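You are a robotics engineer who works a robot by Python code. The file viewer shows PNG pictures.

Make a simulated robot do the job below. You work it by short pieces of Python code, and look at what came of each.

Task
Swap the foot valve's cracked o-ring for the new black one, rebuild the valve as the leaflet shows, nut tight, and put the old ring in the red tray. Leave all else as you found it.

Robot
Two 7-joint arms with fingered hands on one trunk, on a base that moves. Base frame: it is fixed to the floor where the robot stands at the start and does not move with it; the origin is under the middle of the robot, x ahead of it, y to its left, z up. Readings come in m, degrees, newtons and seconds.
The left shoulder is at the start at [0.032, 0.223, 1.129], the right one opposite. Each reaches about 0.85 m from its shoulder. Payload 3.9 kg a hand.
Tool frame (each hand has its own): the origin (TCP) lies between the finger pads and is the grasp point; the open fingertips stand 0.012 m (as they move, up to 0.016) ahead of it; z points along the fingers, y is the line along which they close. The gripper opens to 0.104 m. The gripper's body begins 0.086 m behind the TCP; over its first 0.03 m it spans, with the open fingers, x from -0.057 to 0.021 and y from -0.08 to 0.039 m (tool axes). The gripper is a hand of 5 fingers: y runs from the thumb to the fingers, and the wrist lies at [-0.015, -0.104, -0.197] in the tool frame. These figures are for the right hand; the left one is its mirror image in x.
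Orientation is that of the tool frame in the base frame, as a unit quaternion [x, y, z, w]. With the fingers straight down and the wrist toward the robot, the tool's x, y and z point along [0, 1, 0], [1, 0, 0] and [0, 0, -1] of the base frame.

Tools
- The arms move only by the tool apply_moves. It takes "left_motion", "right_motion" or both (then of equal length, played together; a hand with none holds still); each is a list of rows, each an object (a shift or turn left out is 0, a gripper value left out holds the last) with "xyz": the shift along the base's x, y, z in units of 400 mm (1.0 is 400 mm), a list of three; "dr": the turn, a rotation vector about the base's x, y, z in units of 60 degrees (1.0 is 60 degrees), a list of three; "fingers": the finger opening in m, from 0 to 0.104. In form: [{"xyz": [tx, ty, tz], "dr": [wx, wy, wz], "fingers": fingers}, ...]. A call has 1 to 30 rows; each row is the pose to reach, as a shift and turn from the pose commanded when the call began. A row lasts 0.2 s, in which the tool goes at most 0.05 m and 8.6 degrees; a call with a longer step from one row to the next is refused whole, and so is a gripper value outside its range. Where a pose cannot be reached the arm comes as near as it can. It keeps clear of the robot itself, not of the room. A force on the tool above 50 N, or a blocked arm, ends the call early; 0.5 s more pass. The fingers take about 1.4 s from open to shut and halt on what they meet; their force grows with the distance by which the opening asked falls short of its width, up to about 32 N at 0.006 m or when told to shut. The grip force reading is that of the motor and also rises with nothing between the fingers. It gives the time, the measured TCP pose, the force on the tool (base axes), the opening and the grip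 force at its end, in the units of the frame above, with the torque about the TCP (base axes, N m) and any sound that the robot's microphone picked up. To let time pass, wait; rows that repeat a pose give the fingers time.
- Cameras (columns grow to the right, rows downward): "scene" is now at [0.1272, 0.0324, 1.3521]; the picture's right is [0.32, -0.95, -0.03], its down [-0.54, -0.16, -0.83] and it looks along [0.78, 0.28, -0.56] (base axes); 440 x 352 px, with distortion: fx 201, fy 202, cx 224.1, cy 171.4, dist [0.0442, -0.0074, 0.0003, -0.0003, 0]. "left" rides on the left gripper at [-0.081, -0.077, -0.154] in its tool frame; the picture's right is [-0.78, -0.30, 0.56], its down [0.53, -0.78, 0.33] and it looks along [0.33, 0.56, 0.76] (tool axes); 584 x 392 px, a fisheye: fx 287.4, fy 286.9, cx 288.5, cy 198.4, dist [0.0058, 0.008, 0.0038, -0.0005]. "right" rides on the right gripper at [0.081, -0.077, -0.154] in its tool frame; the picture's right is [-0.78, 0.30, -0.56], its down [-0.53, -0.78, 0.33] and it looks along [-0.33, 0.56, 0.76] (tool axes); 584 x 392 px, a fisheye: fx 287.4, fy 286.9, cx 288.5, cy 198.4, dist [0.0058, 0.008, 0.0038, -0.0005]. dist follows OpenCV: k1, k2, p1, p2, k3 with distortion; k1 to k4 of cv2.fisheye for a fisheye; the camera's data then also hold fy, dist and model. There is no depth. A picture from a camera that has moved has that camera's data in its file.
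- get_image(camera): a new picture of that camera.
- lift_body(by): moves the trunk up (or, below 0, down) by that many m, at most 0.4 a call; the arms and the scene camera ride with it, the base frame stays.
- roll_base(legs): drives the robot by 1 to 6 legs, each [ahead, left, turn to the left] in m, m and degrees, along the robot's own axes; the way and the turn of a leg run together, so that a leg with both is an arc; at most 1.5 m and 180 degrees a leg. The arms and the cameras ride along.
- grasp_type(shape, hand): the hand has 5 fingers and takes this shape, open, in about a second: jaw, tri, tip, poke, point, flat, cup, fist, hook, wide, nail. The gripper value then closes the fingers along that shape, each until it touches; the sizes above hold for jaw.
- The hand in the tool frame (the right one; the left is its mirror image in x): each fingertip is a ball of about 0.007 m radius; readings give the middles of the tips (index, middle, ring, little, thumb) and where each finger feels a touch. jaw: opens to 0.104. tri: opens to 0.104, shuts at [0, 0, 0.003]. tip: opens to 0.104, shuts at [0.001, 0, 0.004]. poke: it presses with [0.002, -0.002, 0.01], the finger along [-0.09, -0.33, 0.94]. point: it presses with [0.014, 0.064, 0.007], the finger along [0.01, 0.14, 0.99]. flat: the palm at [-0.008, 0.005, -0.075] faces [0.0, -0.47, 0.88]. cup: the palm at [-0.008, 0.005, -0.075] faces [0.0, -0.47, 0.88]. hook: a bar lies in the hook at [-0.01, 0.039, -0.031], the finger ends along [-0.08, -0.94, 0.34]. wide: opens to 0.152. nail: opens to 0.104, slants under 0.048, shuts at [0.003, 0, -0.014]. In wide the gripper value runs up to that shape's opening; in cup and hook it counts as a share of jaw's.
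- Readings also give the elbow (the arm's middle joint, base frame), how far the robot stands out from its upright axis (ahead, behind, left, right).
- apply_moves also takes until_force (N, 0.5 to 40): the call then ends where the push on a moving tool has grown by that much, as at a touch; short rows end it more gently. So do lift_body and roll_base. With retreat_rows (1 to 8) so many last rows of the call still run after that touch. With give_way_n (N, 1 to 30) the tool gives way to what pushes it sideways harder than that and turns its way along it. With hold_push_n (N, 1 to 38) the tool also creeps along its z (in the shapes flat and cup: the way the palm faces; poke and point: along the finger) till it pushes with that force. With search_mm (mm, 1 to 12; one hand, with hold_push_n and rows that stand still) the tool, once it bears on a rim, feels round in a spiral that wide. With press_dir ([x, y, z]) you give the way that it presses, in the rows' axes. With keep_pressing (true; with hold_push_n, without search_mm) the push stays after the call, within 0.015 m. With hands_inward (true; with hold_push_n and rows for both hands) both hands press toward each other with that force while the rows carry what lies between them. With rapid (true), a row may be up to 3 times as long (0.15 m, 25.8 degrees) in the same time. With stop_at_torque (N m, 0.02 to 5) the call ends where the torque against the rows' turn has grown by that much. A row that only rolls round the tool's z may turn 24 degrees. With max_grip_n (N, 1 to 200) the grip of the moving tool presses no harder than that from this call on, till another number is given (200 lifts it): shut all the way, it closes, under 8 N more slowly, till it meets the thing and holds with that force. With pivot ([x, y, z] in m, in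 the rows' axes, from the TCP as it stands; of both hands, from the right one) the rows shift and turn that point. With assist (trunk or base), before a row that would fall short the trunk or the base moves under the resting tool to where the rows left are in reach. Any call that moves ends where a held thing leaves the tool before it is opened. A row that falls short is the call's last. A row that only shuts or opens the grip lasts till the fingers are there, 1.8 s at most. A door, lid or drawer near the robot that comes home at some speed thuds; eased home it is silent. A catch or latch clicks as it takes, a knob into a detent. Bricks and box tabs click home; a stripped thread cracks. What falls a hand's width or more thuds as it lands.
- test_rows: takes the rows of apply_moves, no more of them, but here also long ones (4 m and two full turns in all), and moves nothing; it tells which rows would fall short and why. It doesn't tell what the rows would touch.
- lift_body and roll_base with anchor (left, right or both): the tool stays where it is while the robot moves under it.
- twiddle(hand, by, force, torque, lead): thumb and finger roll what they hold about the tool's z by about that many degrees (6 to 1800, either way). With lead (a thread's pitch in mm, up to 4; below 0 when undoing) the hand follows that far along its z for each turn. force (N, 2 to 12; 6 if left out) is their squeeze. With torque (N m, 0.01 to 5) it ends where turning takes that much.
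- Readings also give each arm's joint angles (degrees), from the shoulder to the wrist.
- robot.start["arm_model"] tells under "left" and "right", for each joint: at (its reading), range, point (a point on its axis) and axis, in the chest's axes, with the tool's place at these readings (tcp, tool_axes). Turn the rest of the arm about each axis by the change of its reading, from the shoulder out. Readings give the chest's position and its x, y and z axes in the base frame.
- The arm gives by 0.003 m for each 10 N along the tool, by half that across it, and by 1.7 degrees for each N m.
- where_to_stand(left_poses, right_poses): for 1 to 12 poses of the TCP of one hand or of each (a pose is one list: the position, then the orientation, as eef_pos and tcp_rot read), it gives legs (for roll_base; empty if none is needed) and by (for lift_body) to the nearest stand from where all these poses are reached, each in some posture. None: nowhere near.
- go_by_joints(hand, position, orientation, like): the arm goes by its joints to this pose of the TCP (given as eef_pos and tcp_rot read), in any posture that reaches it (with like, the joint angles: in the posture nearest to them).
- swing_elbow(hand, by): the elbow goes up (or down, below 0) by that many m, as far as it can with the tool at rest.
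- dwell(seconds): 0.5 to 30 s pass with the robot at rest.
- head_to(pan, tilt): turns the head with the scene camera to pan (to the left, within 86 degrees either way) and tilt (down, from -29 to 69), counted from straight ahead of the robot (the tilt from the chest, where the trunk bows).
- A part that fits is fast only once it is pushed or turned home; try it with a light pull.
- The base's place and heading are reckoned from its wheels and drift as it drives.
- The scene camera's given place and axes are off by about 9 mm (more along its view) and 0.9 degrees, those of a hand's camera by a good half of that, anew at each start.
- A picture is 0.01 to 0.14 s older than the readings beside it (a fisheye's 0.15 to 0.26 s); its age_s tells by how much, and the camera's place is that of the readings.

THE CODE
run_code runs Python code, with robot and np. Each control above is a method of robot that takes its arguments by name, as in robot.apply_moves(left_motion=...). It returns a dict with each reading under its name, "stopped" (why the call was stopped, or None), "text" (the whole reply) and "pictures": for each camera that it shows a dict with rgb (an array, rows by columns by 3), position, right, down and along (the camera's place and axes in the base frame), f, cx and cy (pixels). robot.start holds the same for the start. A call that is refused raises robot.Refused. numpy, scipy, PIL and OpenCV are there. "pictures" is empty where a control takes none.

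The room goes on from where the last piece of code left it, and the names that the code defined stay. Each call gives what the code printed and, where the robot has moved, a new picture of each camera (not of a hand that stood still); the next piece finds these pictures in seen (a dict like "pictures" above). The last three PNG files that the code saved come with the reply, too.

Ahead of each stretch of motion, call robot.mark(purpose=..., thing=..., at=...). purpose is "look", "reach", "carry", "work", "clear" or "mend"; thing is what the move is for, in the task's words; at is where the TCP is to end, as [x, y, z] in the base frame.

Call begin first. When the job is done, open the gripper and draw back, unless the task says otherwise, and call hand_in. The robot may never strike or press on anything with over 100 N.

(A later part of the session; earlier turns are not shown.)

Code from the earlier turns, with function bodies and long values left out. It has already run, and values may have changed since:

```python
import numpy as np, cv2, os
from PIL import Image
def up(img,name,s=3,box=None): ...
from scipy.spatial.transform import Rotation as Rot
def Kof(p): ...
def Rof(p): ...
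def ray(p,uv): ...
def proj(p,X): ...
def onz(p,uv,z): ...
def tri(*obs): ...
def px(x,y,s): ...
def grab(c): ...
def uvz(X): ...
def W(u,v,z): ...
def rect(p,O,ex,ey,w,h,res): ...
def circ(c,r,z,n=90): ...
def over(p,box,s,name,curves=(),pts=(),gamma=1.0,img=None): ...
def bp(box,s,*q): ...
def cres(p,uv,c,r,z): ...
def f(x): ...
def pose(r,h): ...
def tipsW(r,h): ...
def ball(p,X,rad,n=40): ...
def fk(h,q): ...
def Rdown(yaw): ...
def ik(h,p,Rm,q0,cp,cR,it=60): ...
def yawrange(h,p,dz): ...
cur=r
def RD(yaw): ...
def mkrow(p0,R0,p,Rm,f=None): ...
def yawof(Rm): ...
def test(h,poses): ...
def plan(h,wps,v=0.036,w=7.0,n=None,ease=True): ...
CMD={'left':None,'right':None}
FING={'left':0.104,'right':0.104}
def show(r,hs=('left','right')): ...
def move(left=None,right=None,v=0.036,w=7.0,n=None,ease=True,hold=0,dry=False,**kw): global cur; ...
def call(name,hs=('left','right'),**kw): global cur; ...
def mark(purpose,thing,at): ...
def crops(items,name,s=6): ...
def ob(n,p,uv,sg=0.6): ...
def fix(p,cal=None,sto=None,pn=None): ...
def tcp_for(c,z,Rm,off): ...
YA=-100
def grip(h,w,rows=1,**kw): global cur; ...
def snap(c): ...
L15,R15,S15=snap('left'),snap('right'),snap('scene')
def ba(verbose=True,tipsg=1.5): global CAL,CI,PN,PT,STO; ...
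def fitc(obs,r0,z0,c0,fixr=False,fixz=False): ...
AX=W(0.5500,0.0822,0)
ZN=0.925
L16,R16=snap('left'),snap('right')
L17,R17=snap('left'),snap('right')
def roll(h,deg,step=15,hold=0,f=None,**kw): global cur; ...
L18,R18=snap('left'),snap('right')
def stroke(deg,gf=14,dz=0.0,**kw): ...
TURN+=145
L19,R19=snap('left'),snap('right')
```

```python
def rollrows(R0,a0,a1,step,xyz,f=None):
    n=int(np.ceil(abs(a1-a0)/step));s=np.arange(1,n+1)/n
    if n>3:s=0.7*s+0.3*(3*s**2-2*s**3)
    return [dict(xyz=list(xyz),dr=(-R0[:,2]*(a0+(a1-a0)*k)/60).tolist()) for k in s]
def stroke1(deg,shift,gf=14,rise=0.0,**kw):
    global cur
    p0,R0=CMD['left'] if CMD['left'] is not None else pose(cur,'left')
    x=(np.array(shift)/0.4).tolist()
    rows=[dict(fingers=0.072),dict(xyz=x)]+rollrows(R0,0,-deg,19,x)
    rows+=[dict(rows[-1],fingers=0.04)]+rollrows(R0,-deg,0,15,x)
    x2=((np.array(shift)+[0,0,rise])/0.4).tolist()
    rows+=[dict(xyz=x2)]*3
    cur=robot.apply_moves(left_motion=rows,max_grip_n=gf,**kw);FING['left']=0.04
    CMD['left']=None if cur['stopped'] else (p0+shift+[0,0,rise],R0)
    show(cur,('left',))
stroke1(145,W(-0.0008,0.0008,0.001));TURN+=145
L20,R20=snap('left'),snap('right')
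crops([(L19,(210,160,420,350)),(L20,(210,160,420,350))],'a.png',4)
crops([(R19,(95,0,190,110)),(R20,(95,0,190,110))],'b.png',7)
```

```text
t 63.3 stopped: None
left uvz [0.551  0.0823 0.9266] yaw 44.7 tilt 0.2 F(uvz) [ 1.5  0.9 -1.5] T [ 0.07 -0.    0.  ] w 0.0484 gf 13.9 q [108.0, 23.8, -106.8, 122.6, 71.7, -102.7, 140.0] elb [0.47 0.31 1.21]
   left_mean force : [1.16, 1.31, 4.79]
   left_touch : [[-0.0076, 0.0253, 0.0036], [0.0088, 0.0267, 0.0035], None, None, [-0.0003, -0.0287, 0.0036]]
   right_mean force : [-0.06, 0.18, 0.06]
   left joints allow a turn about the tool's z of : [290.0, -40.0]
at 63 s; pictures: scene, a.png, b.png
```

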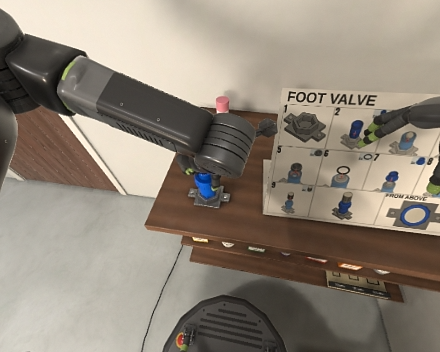

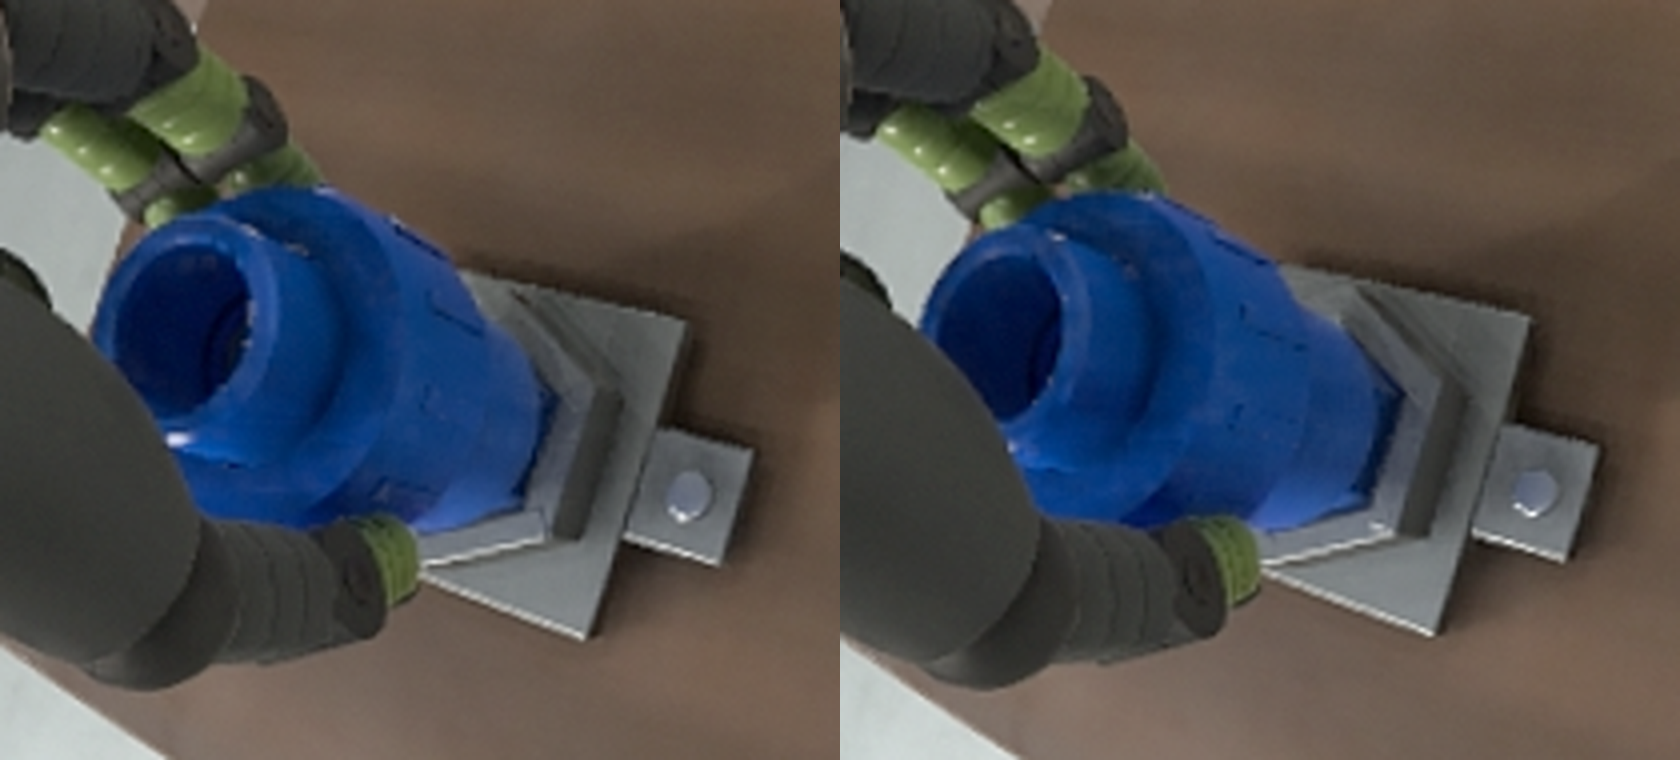

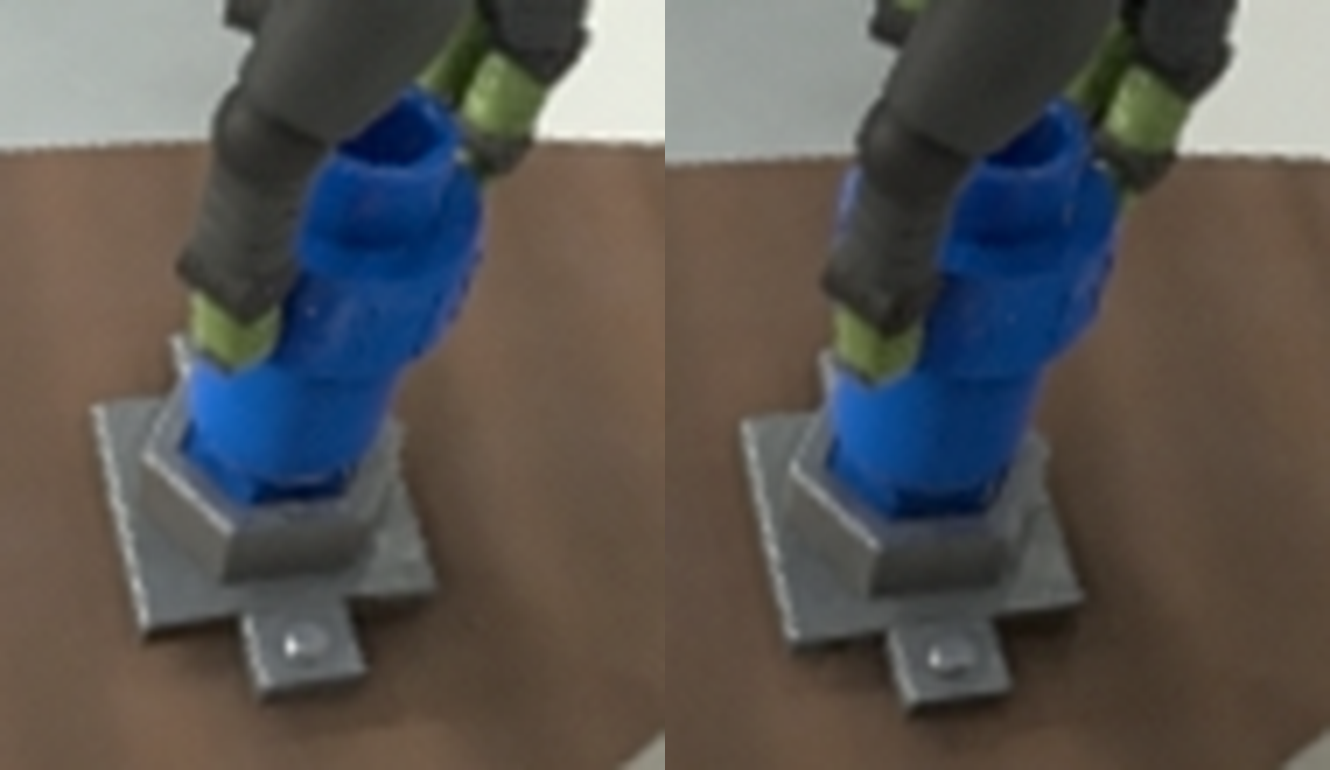

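```python
print(cur['text'])
for n,P_ in(('L16',L16),('L18',L18),('L19',L19),('L20',L20)):print(n,P_['rd']['chest position'],P_['rd']['trunk travel left (down, up)'])
ims=[]
for P_ in(R15,R18,R19,R20):
    ims.append(over(fix(P_),(105,0,175,85),6,None,[circ(AX,0.0273,0.9071),circ(AX,0.0273,0.936),circ(AX,0.0175,0.955)],gamma=0.6))
Image.fromarray(np.hstack(ims)).save('a.png')
```

```text
time: 63.3
left_eef_pos: [0.3051, 0.4661, 0.9266]
left_tcp_rot: [-0.026, 1.0, 0.0, -0.002]
left_ft_force: [0.3, 1.7, -1.5]
left_mean force: [1.16, 1.31, 4.79]
left_wrist_torque: [0.05, 0.05, 0.0]
left_grip_width: 0.0484
left_grip_force: 13.9
left_shape: tri
left_fingertips: [[-0.0087, 0.0304, 0.0039], [0.0086, 0.0306, 0.0043], [0.0246, -0.0039, -0.0655], [0.0372, -0.0055, -0.0699], [-0.0006, -0.0339, 0.0025]]
left_touch: [[-0.0076, 0.0253, 0.0036], [0.0088, 0.0267, 0.0035], -, -, [-0.0003, -0.0287, 0.0036]]
left_joint angles: [108.0, 23.8, -106.8, 122.6, 71.7, -102.7, 140.0]
left_elbow: [0.0814, 0.5586, 1.2073]
right_eef_pos: [0.5554, 0.2359, 1.0537]
right_tcp_rot: [0.016, 1.0, 0.002, 0.0]
right_ft_force: [0.1, -0.5, -1.8]
right_mean force: [-0.06, 0.18, 0.06]
right_wrist_torque: [-0.04, 0.03, 0.04]
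right_grip_width: 0.1034
right_grip_force: 0.0
right_shape: jaw
right_fingertips: [[0.0061, 0.0584, 0.003], [-0.0112, 0.0592, 0.0045], [-0.0276, 0.0592, 0.0001], [-0.043, 0.0579, -0.0192], [-0.0007, -0.0589, 0.0029]]
right_joint angles: [75.3, 68.9, -43.3, 126.3, -89.1, 81.9, -162.8]
right_elbow: [0.6269, -0.1304, 1.1105]
left joints allow a turn about the tool's z of: [290.0, -40.0]
trunk travel left (down, up): [-0.259, 0.132]
robot x, y, heading: [0.1247, 0.0855, 49.8]
stands out: [0.473, 0.391, 0.403, 0.602]
chest position: [0.12, 0.0797, 1.1395]
chest axes: [[0.6442, 0.7617, -0.0696], [-0.7634, 0.6459, 0.0014], [0.046, 0.0522, 0.9976]]
head pan, tilt: [9.9, 48.0]
L16 [0.1185, 0.0806, 1.1355] [-0.249, 0.143]
L18 [0.1217, 0.0814, 1.1331] [-0.249, 0.143]
L19 [0.1201, 0.0806, 1.1329] [-0.249, 0.143]
L20 [0.12, 0.0797, 1.1395] [-0.259, 0.132]
at 63 s; pictures: a.png
```

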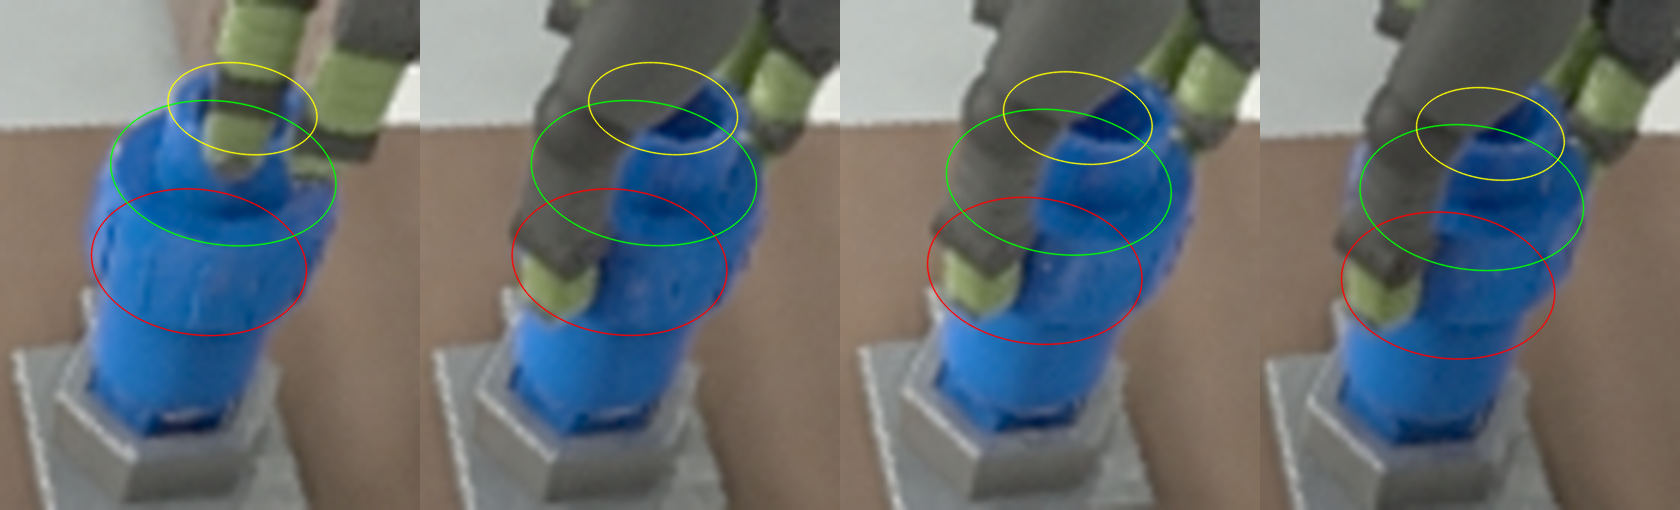

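```python
def stroke2(y0,y1,z,gf=14,rise=0.0,step=14,ctr=None,**kw):
    """open, roll to yaw y0, close, roll to yaw y1"""
    global cur
    pm,Rm=pose(cur,'left');p0,R0=CMD['left'] if CMD['left'] is not None else (pm,Rm)
    ya=round(yawof(R0),1)
    tgt=(AXN if ctr is None else ctr)+[0,0,z];sh=tgt-p0;x=(sh/0.4).tolist()
    rows=[dict(fingers=0.072),dict(xyz=x)]+rollrows(R0,0,y0-ya,19,x)
    rows+=[dict(rows[-1],fingers=0.04)]+rollrows(R0,y0-ya,y1-ya,step,x)
    last=dict(rows[-1]);last['xyz']=((sh+[0,0,rise])/0.4).tolist()
    rows+=[last]*(5 if rise else 2)
    cur=robot.apply_moves(left_motion=rows,max_grip_n=gf,**kw);FING['left']=0.04
    CMD['left']=None if cur['stopped'] else (tgt+[0,0,rise],Rot.from_rotvec(-R0[:,2]*np.radians(y1-ya)).as_matrix()@R0)
    show(cur,('left',));print(cur['chest position'])
AXN=CMD['left'][0]*[1,1,0];print(uvz(CMD['left'][0]))
stroke2(-115,25,0.9275,rise=0.0045);TURN+=140
L21,R21=snap('left'),snap('right')
crops([(L20,(210,160,420,350)),(L21,(210,160,420,350))],'a.png',4)
crops([(R20,(95,0,190,110)),(R21,(95,0,190,110))],'b.png',7)
```

```text
[0.5492 0.083  0.926 ]
t 71.8 stopped: None
left uvz [0.5501 0.0823 0.9326] yaw 24.6 tilt 0.1 F(uvz) [ 2.  -0.2 -2.5] T [-0.01 -0.01  0.02] w 0.0485 gf 14.0 q [104.3, 31.2, -104.0, 128.8, 60.0, -96.8, 121.0] elb [0.45 0.35 1.19]
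   left_mean force : [0.34, 0.27, -2.1]
   left_touch : [[-0.008, 0.0255, 0.004], [0.0079, 0.026, 0.0036], None, None, [0.0, -0.0291, 0.0021]]
   right_mean force : [0.19, 0.22, -0.14]
   left joints allow a turn about the tool's z of : [270.0, -60.0]
[0.1197, 0.0796, 1.1469]
at 72 s; pictures: scene, left, a.png, b.png
```

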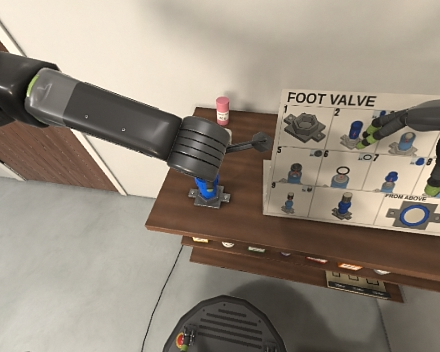

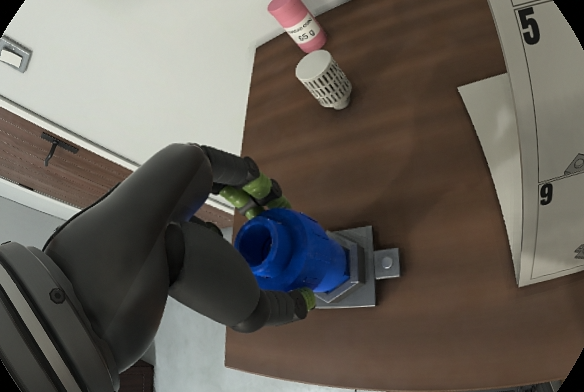

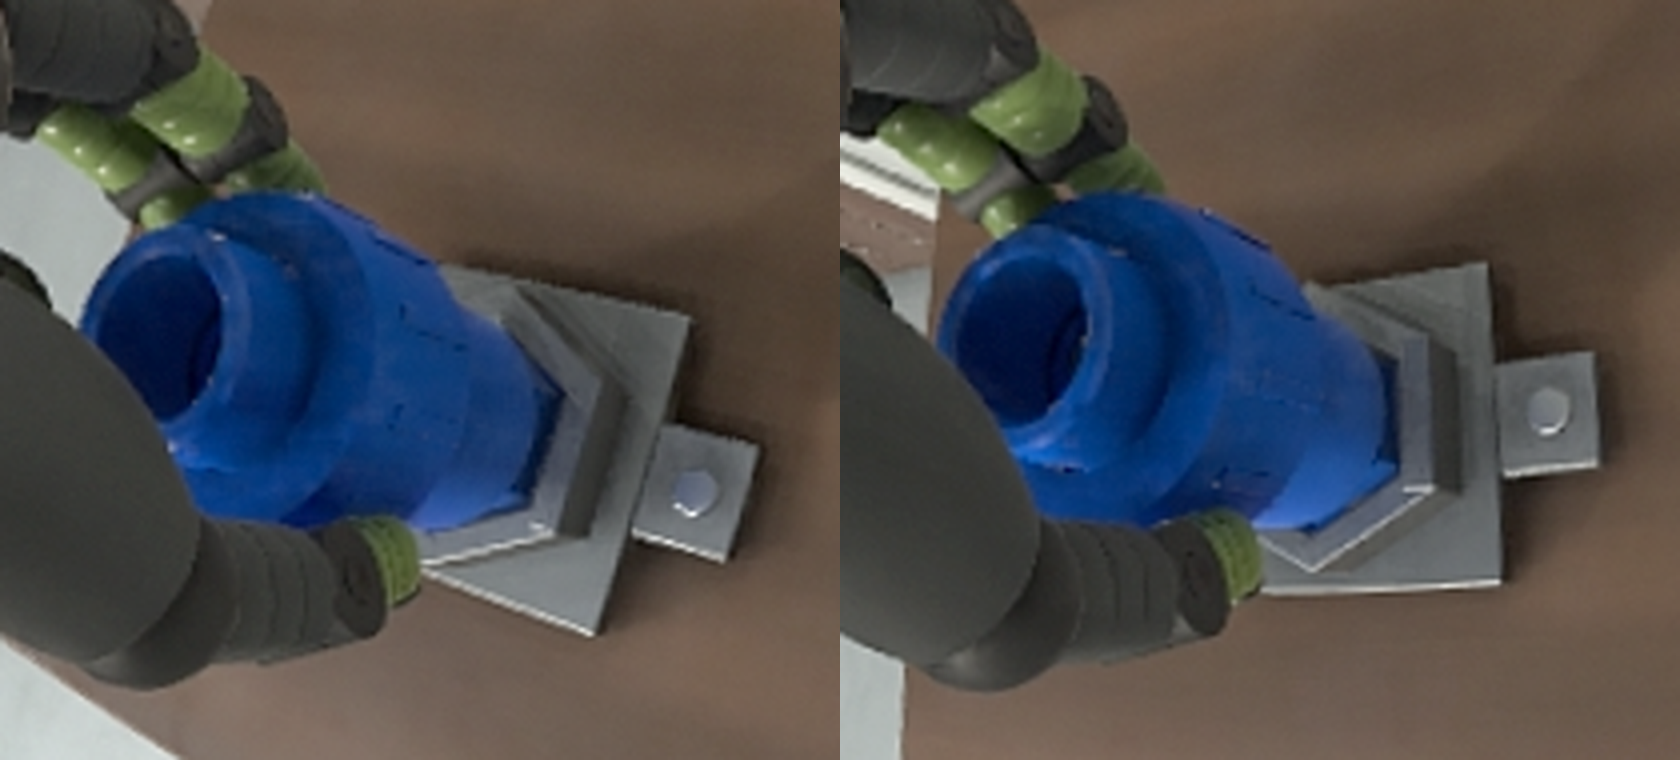

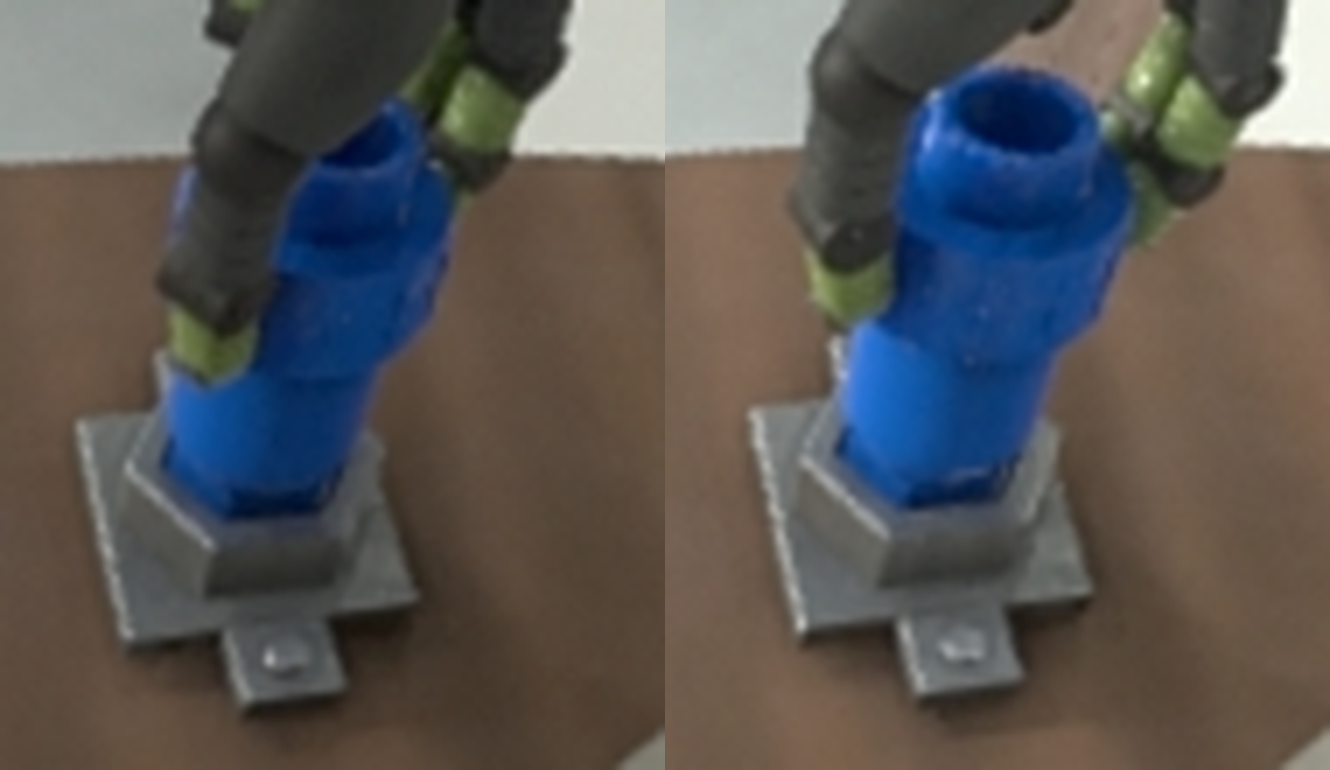

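```python
def stroke2(y0,y1,z,gf=14,rise=0.0,step=14,lower=0.0,**kw):
    global cur
    pm,Rm=pose(cur,'left');p0,R0=CMD['left'] if CMD['left'] is not None else (pm,Rm)
    ya=round(yawof(R0),1)
    tgt=AXN+[0,0,z];sh=tgt-p0;x=(sh/0.4).tolist();xl=[0,0,-lower/0.4]
    rows=([dict(xyz=xl)] if lower else [])+[dict(xyz=xl,fingers=0.072),dict(xyz=x)]+rollrows(R0,0,y0-ya,19,x)
    rows+=[dict(rows[-1],fingers=0.04)]+rollrows(R0,y0-ya,y1-ya,step,x)
    last=dict(rows[-1]);last['xyz']=((sh+[0,0,rise])/0.4).tolist()
    rows+=[last]*(5 if rise else 2)
    cur=robot.apply_moves(left_motion=rows,max_grip_n=gf,**kw);FING['left']=0.04
    CMD['left']=None if cur['stopped'] else (tgt+[0,0,rise],Rot.from_rotvec(-R0[:,2]*np.radians(y1-ya)).as_matrix()@R0)
    show(cur,('left',));print(cur['chest position'])
stroke2(-115,25,0.929,rise=0.0035,lower=0.003);TURN+=140
L22,R22=snap('left'),snap('right')
crops([(L21,(210,160,420,350)),(L22,(210,160,420,350))],'a.png',4)
crops([(R21,(95,0,190,110)),(R22,(95,0,190,110))],'b.png',7)
```

```text
t 79.5 stopped: None
left uvz [0.5486 0.0812 0.9325] yaw 24.7 tilt 0.1 F(uvz) [ 1.4  0.1 -2.5] T [-0.01 -0.05 -0.01] w 0.0483 gf 14.4 q [104.2, 31.1, -103.3, 128.8, 60.5, -97.5, 120.8] elb [0.45 0.35 1.19]
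   left_mean force : [0.77, 0.47, -1.72]
   left_touch : [[-0.0083, 0.0267, 0.0037], [0.0066, 0.027, 0.0046], None, None, [0.0002, -0.0286, 0.0029]]
   right_mean force : [0.32, -0.06, -0.17]
   left joints allow a turn about the tool's z of : [270.0, -60.0]
[0.1189, 0.0785, 1.1444]
at 80 s; pictures: scene, a.png, b.png
```

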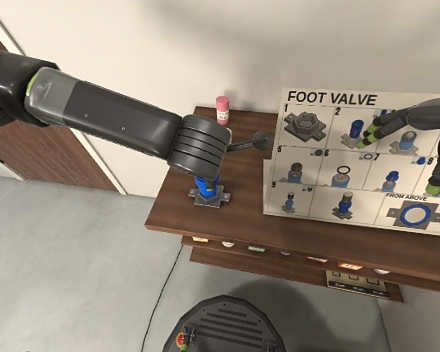

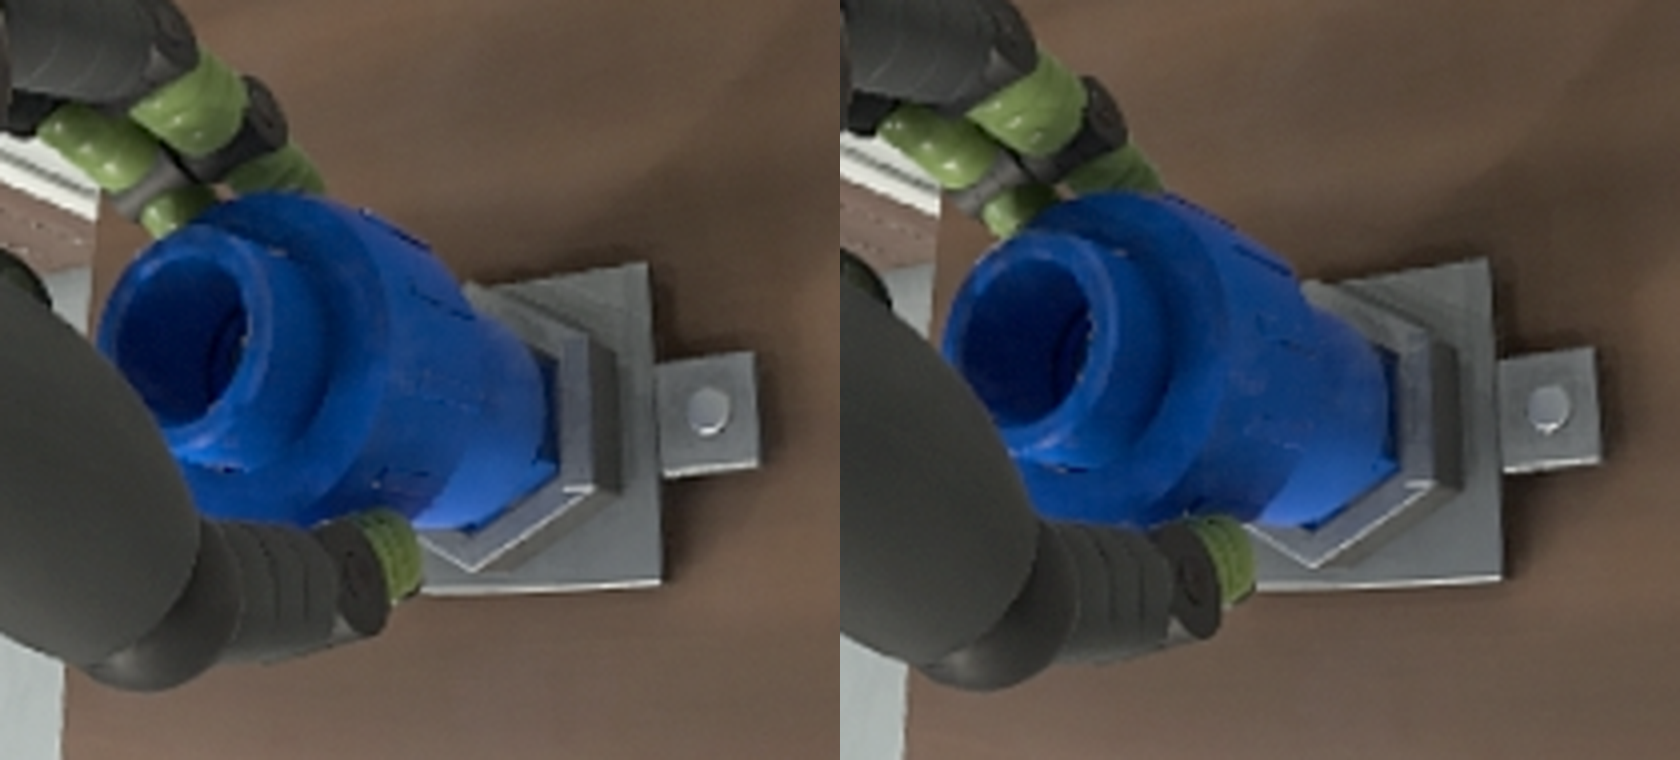

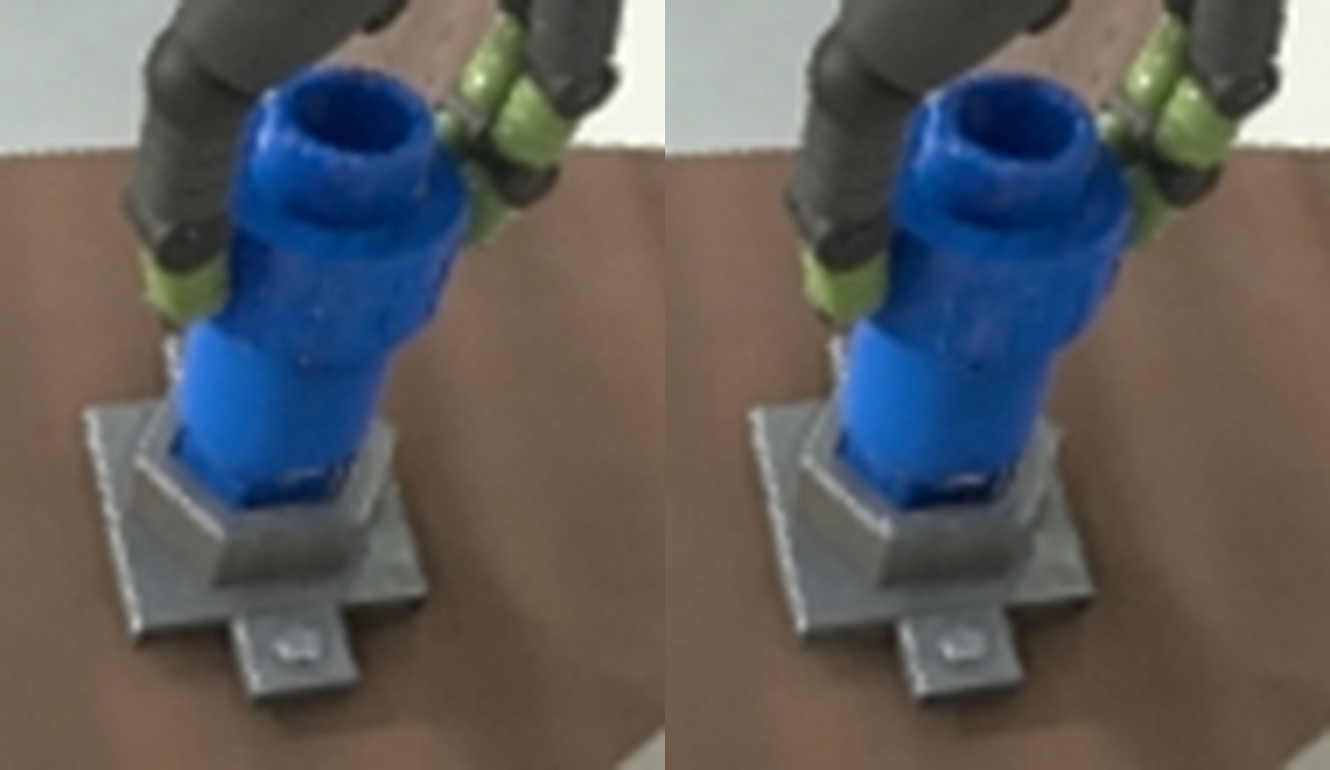

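```python
stroke2(-115,25,0.930,rise=0.0035,lower=0.002);TURN+=140
L23,R23=snap('left'),snap('right')
crops([(L22,(210,160,420,350)),(L23,(210,160,420,350))],'a.png',4)
crops([(R22,(95,0,190,110)),(R23,(95,0,190,110))],'b.png',7)
```

```text
t 87.0 stopped: None
left uvz [0.5498 0.0816 0.9347] yaw 24.7 tilt 0.3 F(uvz) [ 1.1  0.7 -3.3] T [ 0.05 -0.12  0.  ] w 0.0475 gf 13.9 q [104.4, 31.3, -103.8, 128.9, 60.4, -96.9, 121.0] elb [0.45 0.35 1.19]
   left_mean force : [0.46, 1.42, -2.84]
   left_touch : [[-0.0077, 0.0261, 0.0038], [0.0083, 0.0271, 0.0041], None, None, [-0.0012, -0.0287, 0.0033]]
   right_mean force : [0.01, 0.1, 0.03]
   left joints allow a turn about the tool's z of : [270.0, -60.0]
[0.1188, 0.0795, 1.1464]
at 87 s; pictures: scene, a.png, b.png
```

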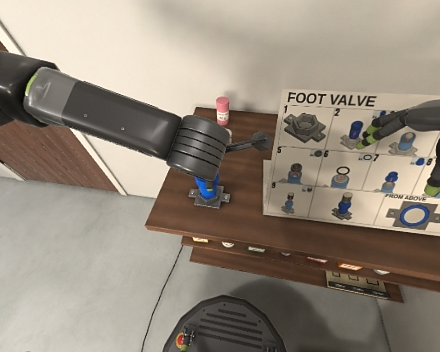

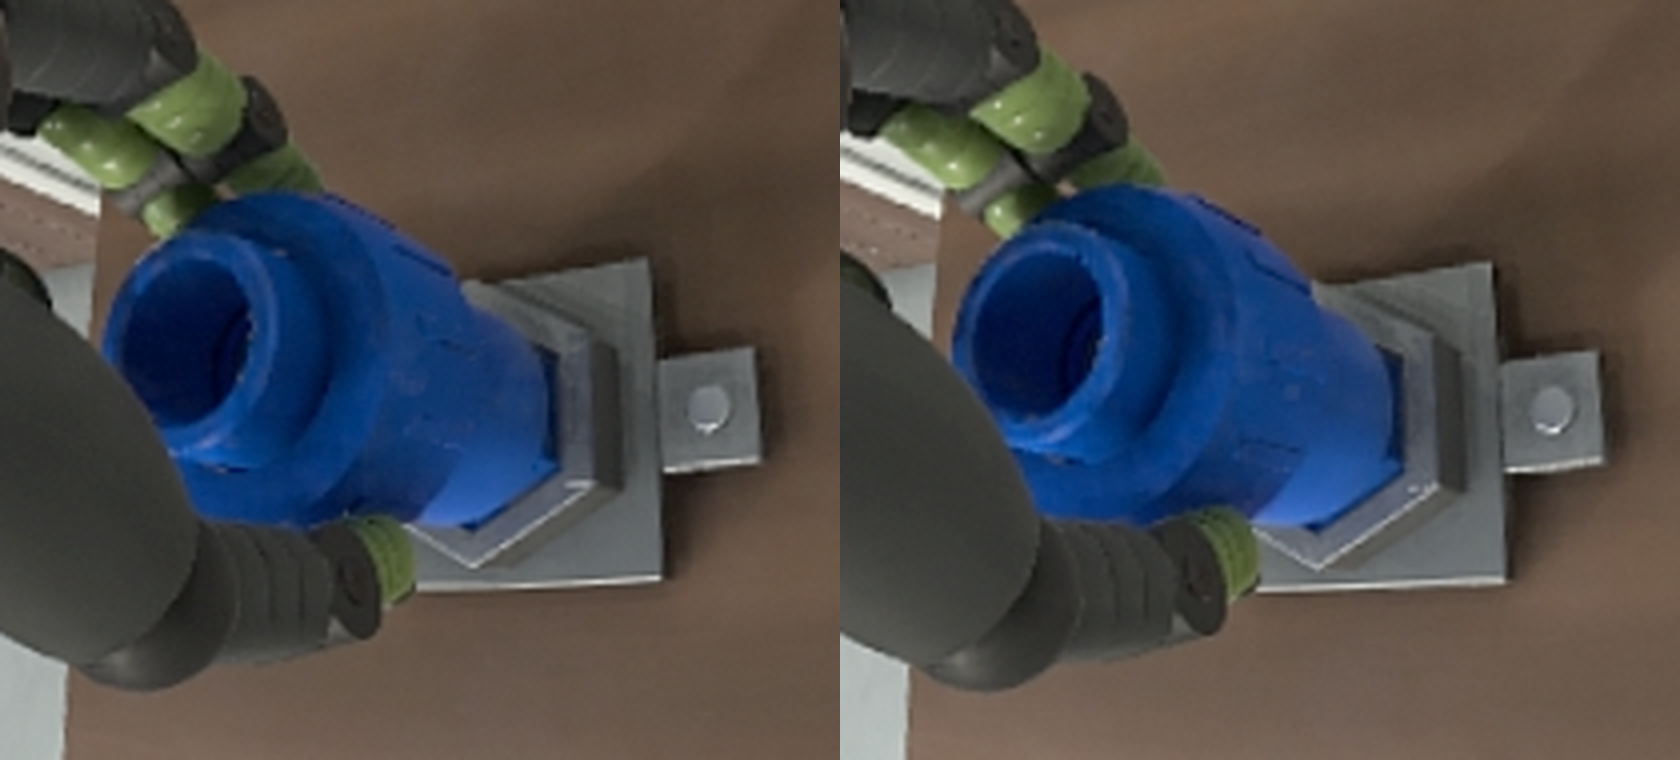

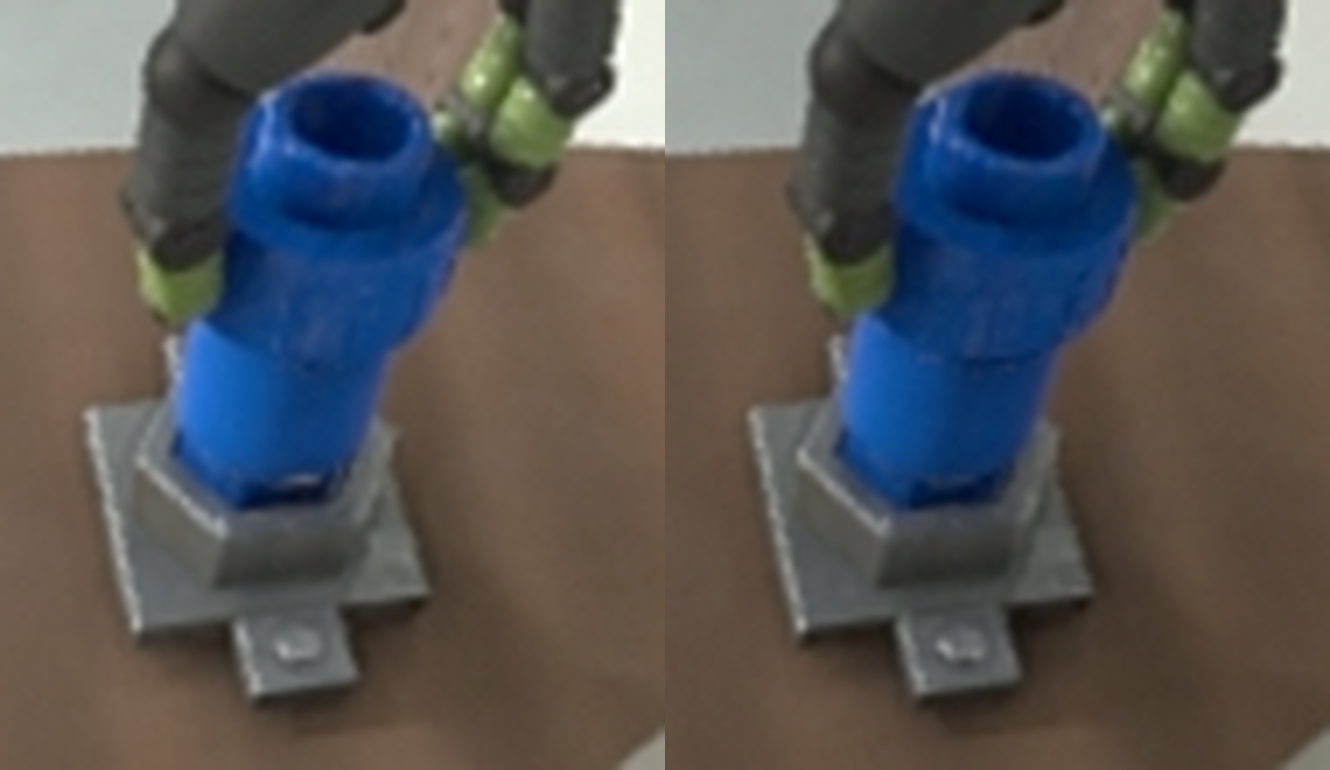

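```python
stroke2(-115,25,0.931,rise=0.0035,lower=0.002);TURN+=140
L24,R24=snap('left'),snap('right')
crops([(L23,(210,160,420,350)),(L24,(210,160,420,350))],'a.png',4)
crops([(R23,(95,0,190,110)),(R24,(95,0,190,110))],'b.png',7)
```

```text
t 94.5 stopped: None
left uvz [0.5503 0.0823 0.9345] yaw 24.6 tilt 0.4 F(uvz) [ 0.7 -0.7 -2.8] T [-0.   -0.01 -0.07] w 0.0476 gf 14.0 q [102.6, 31.8, -101.7, 128.8, 59.9, -98.4, 119.8] elb [0.45 0.35 1.18]
   left_mean force : [0.93, 0.3, -0.45]
   left_touch : [[-0.0073, 0.0268, 0.0042], [0.0071, 0.0275, 0.0041], None, None, [-0.0012, -0.0288, 0.003]]
   right_mean force : [-0.13, 0.28, 0.19]
   left joints allow a turn about the tool's z of : [270.0, -60.0]
[0.1189, 0.0793, 1.1467]
at 95 s; pictures: scene, a.png, b.png
```

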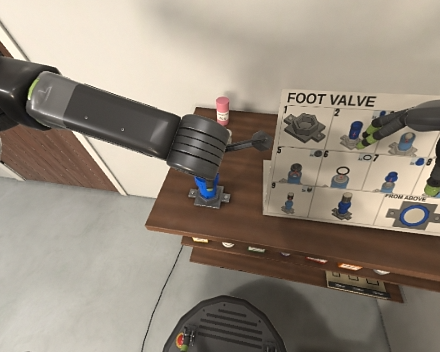

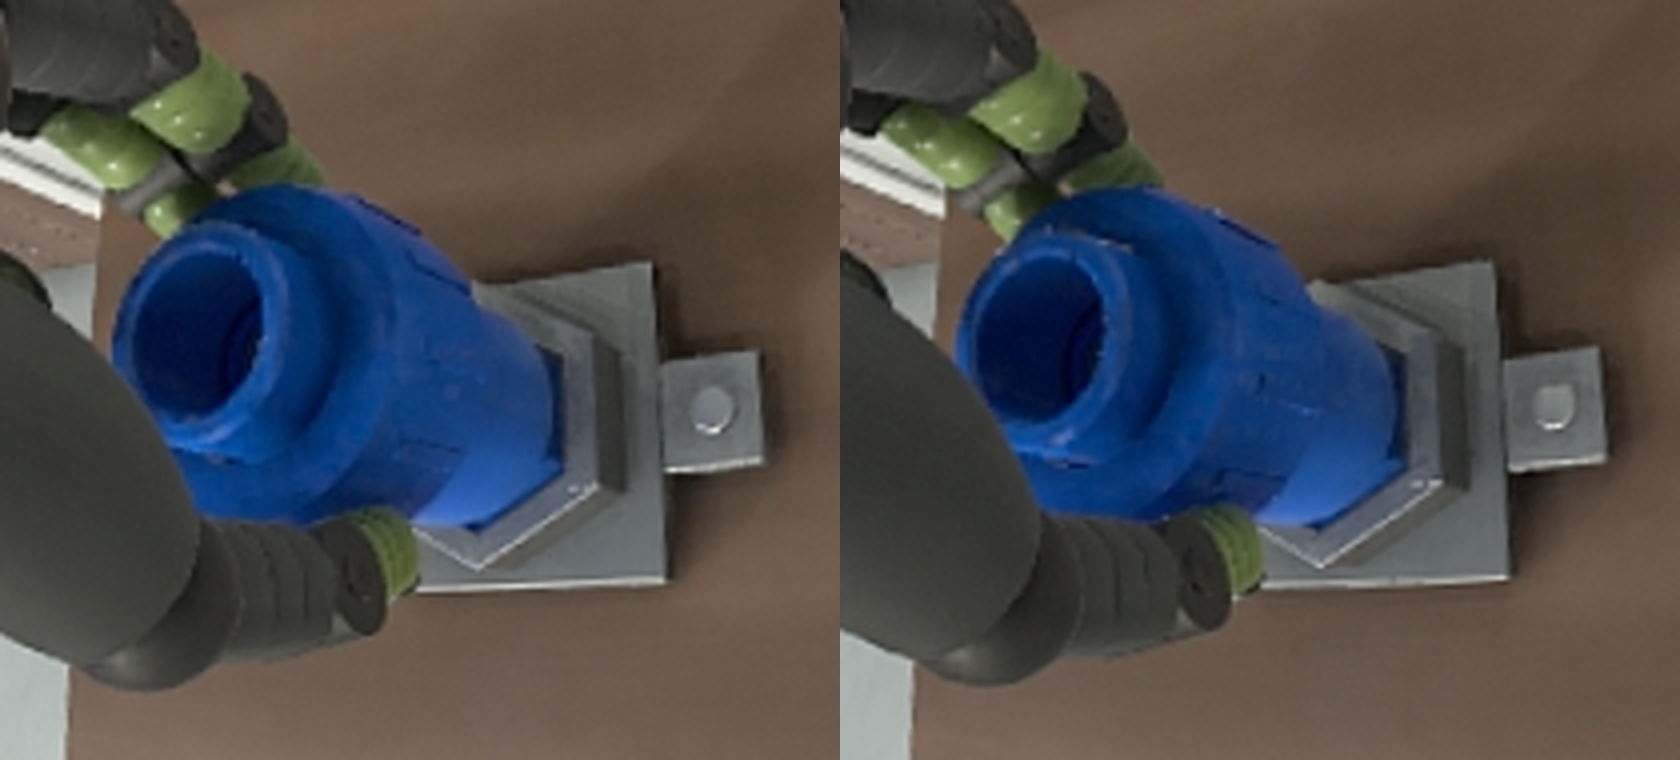

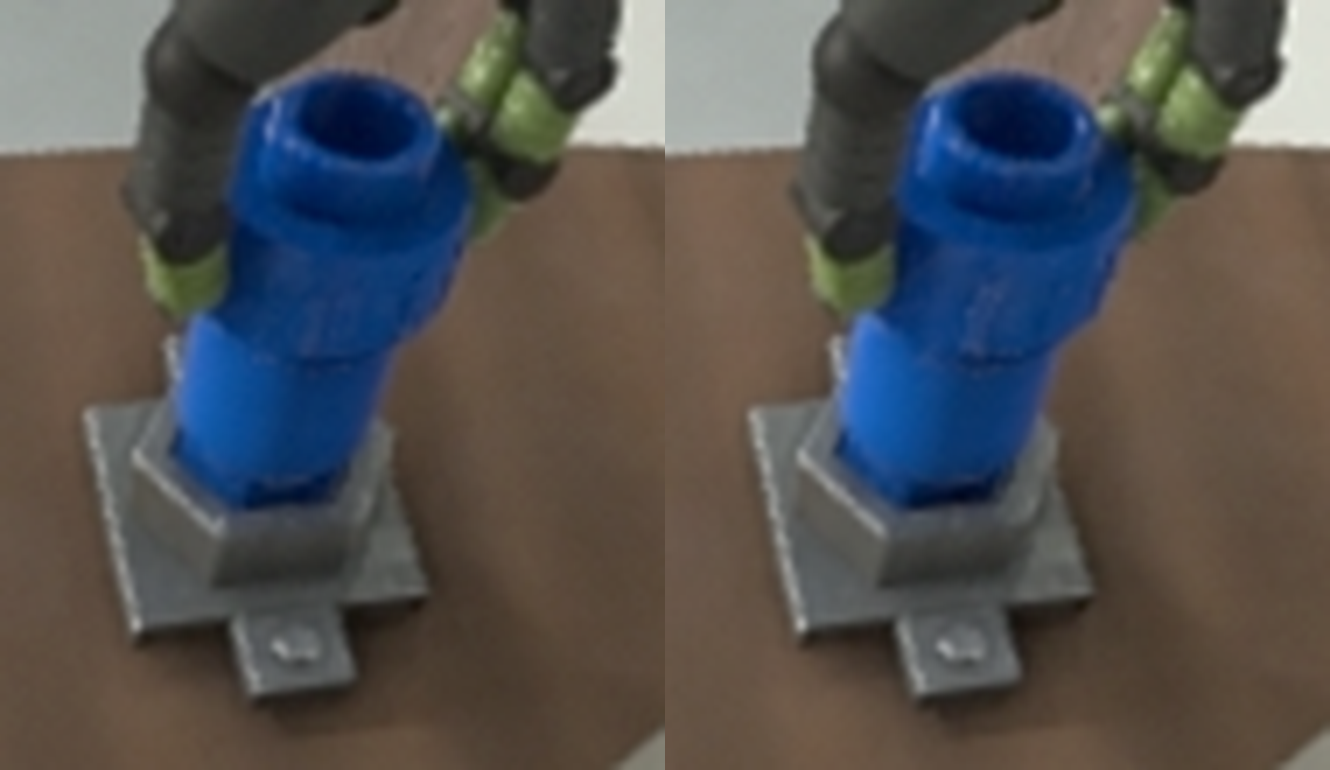

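```python
stroke2(-115,25,0.932,rise=0.004,lower=0.0015);TURN+=140
L25,R25=snap('left'),snap('right')
crops([(L24,(210,160,420,350)),(L25,(210,160,420,350))],'a.png',4)
crops([(R24,(95,0,190,110)),(R25,(95,0,190,110))],'b.png',7)
```

```text
t 102.0 stopped: None
left uvz [0.5501 0.0815 0.9369] yaw 25.0 tilt 0.3 F(uvz) [-0.5 -0.3 -0.4] T [-0.01 -0.01 -0.01] w 0.0479 gf 14.0 q [101.5, 31.6, -100.7, 128.4, 59.6, -99.4, 119.5] elb [0.45 0.35 1.18]
   left_mean force : [-0.15, 0.27, -0.24]
   left_touch : [[-0.0081, 0.0257, 0.0041], [0.0073, 0.0268, 0.0038], None, None, [-0.0007, -0.0304, 0.0028]]
   right_mean force : [0.04, -0.12, -0.24]
   left joints allow a turn about the tool's z of : [270.0, -60.0]
[0.1172, 0.0777, 1.1495]
at 102 s; pictures: scene, left, a.png, b.png
```

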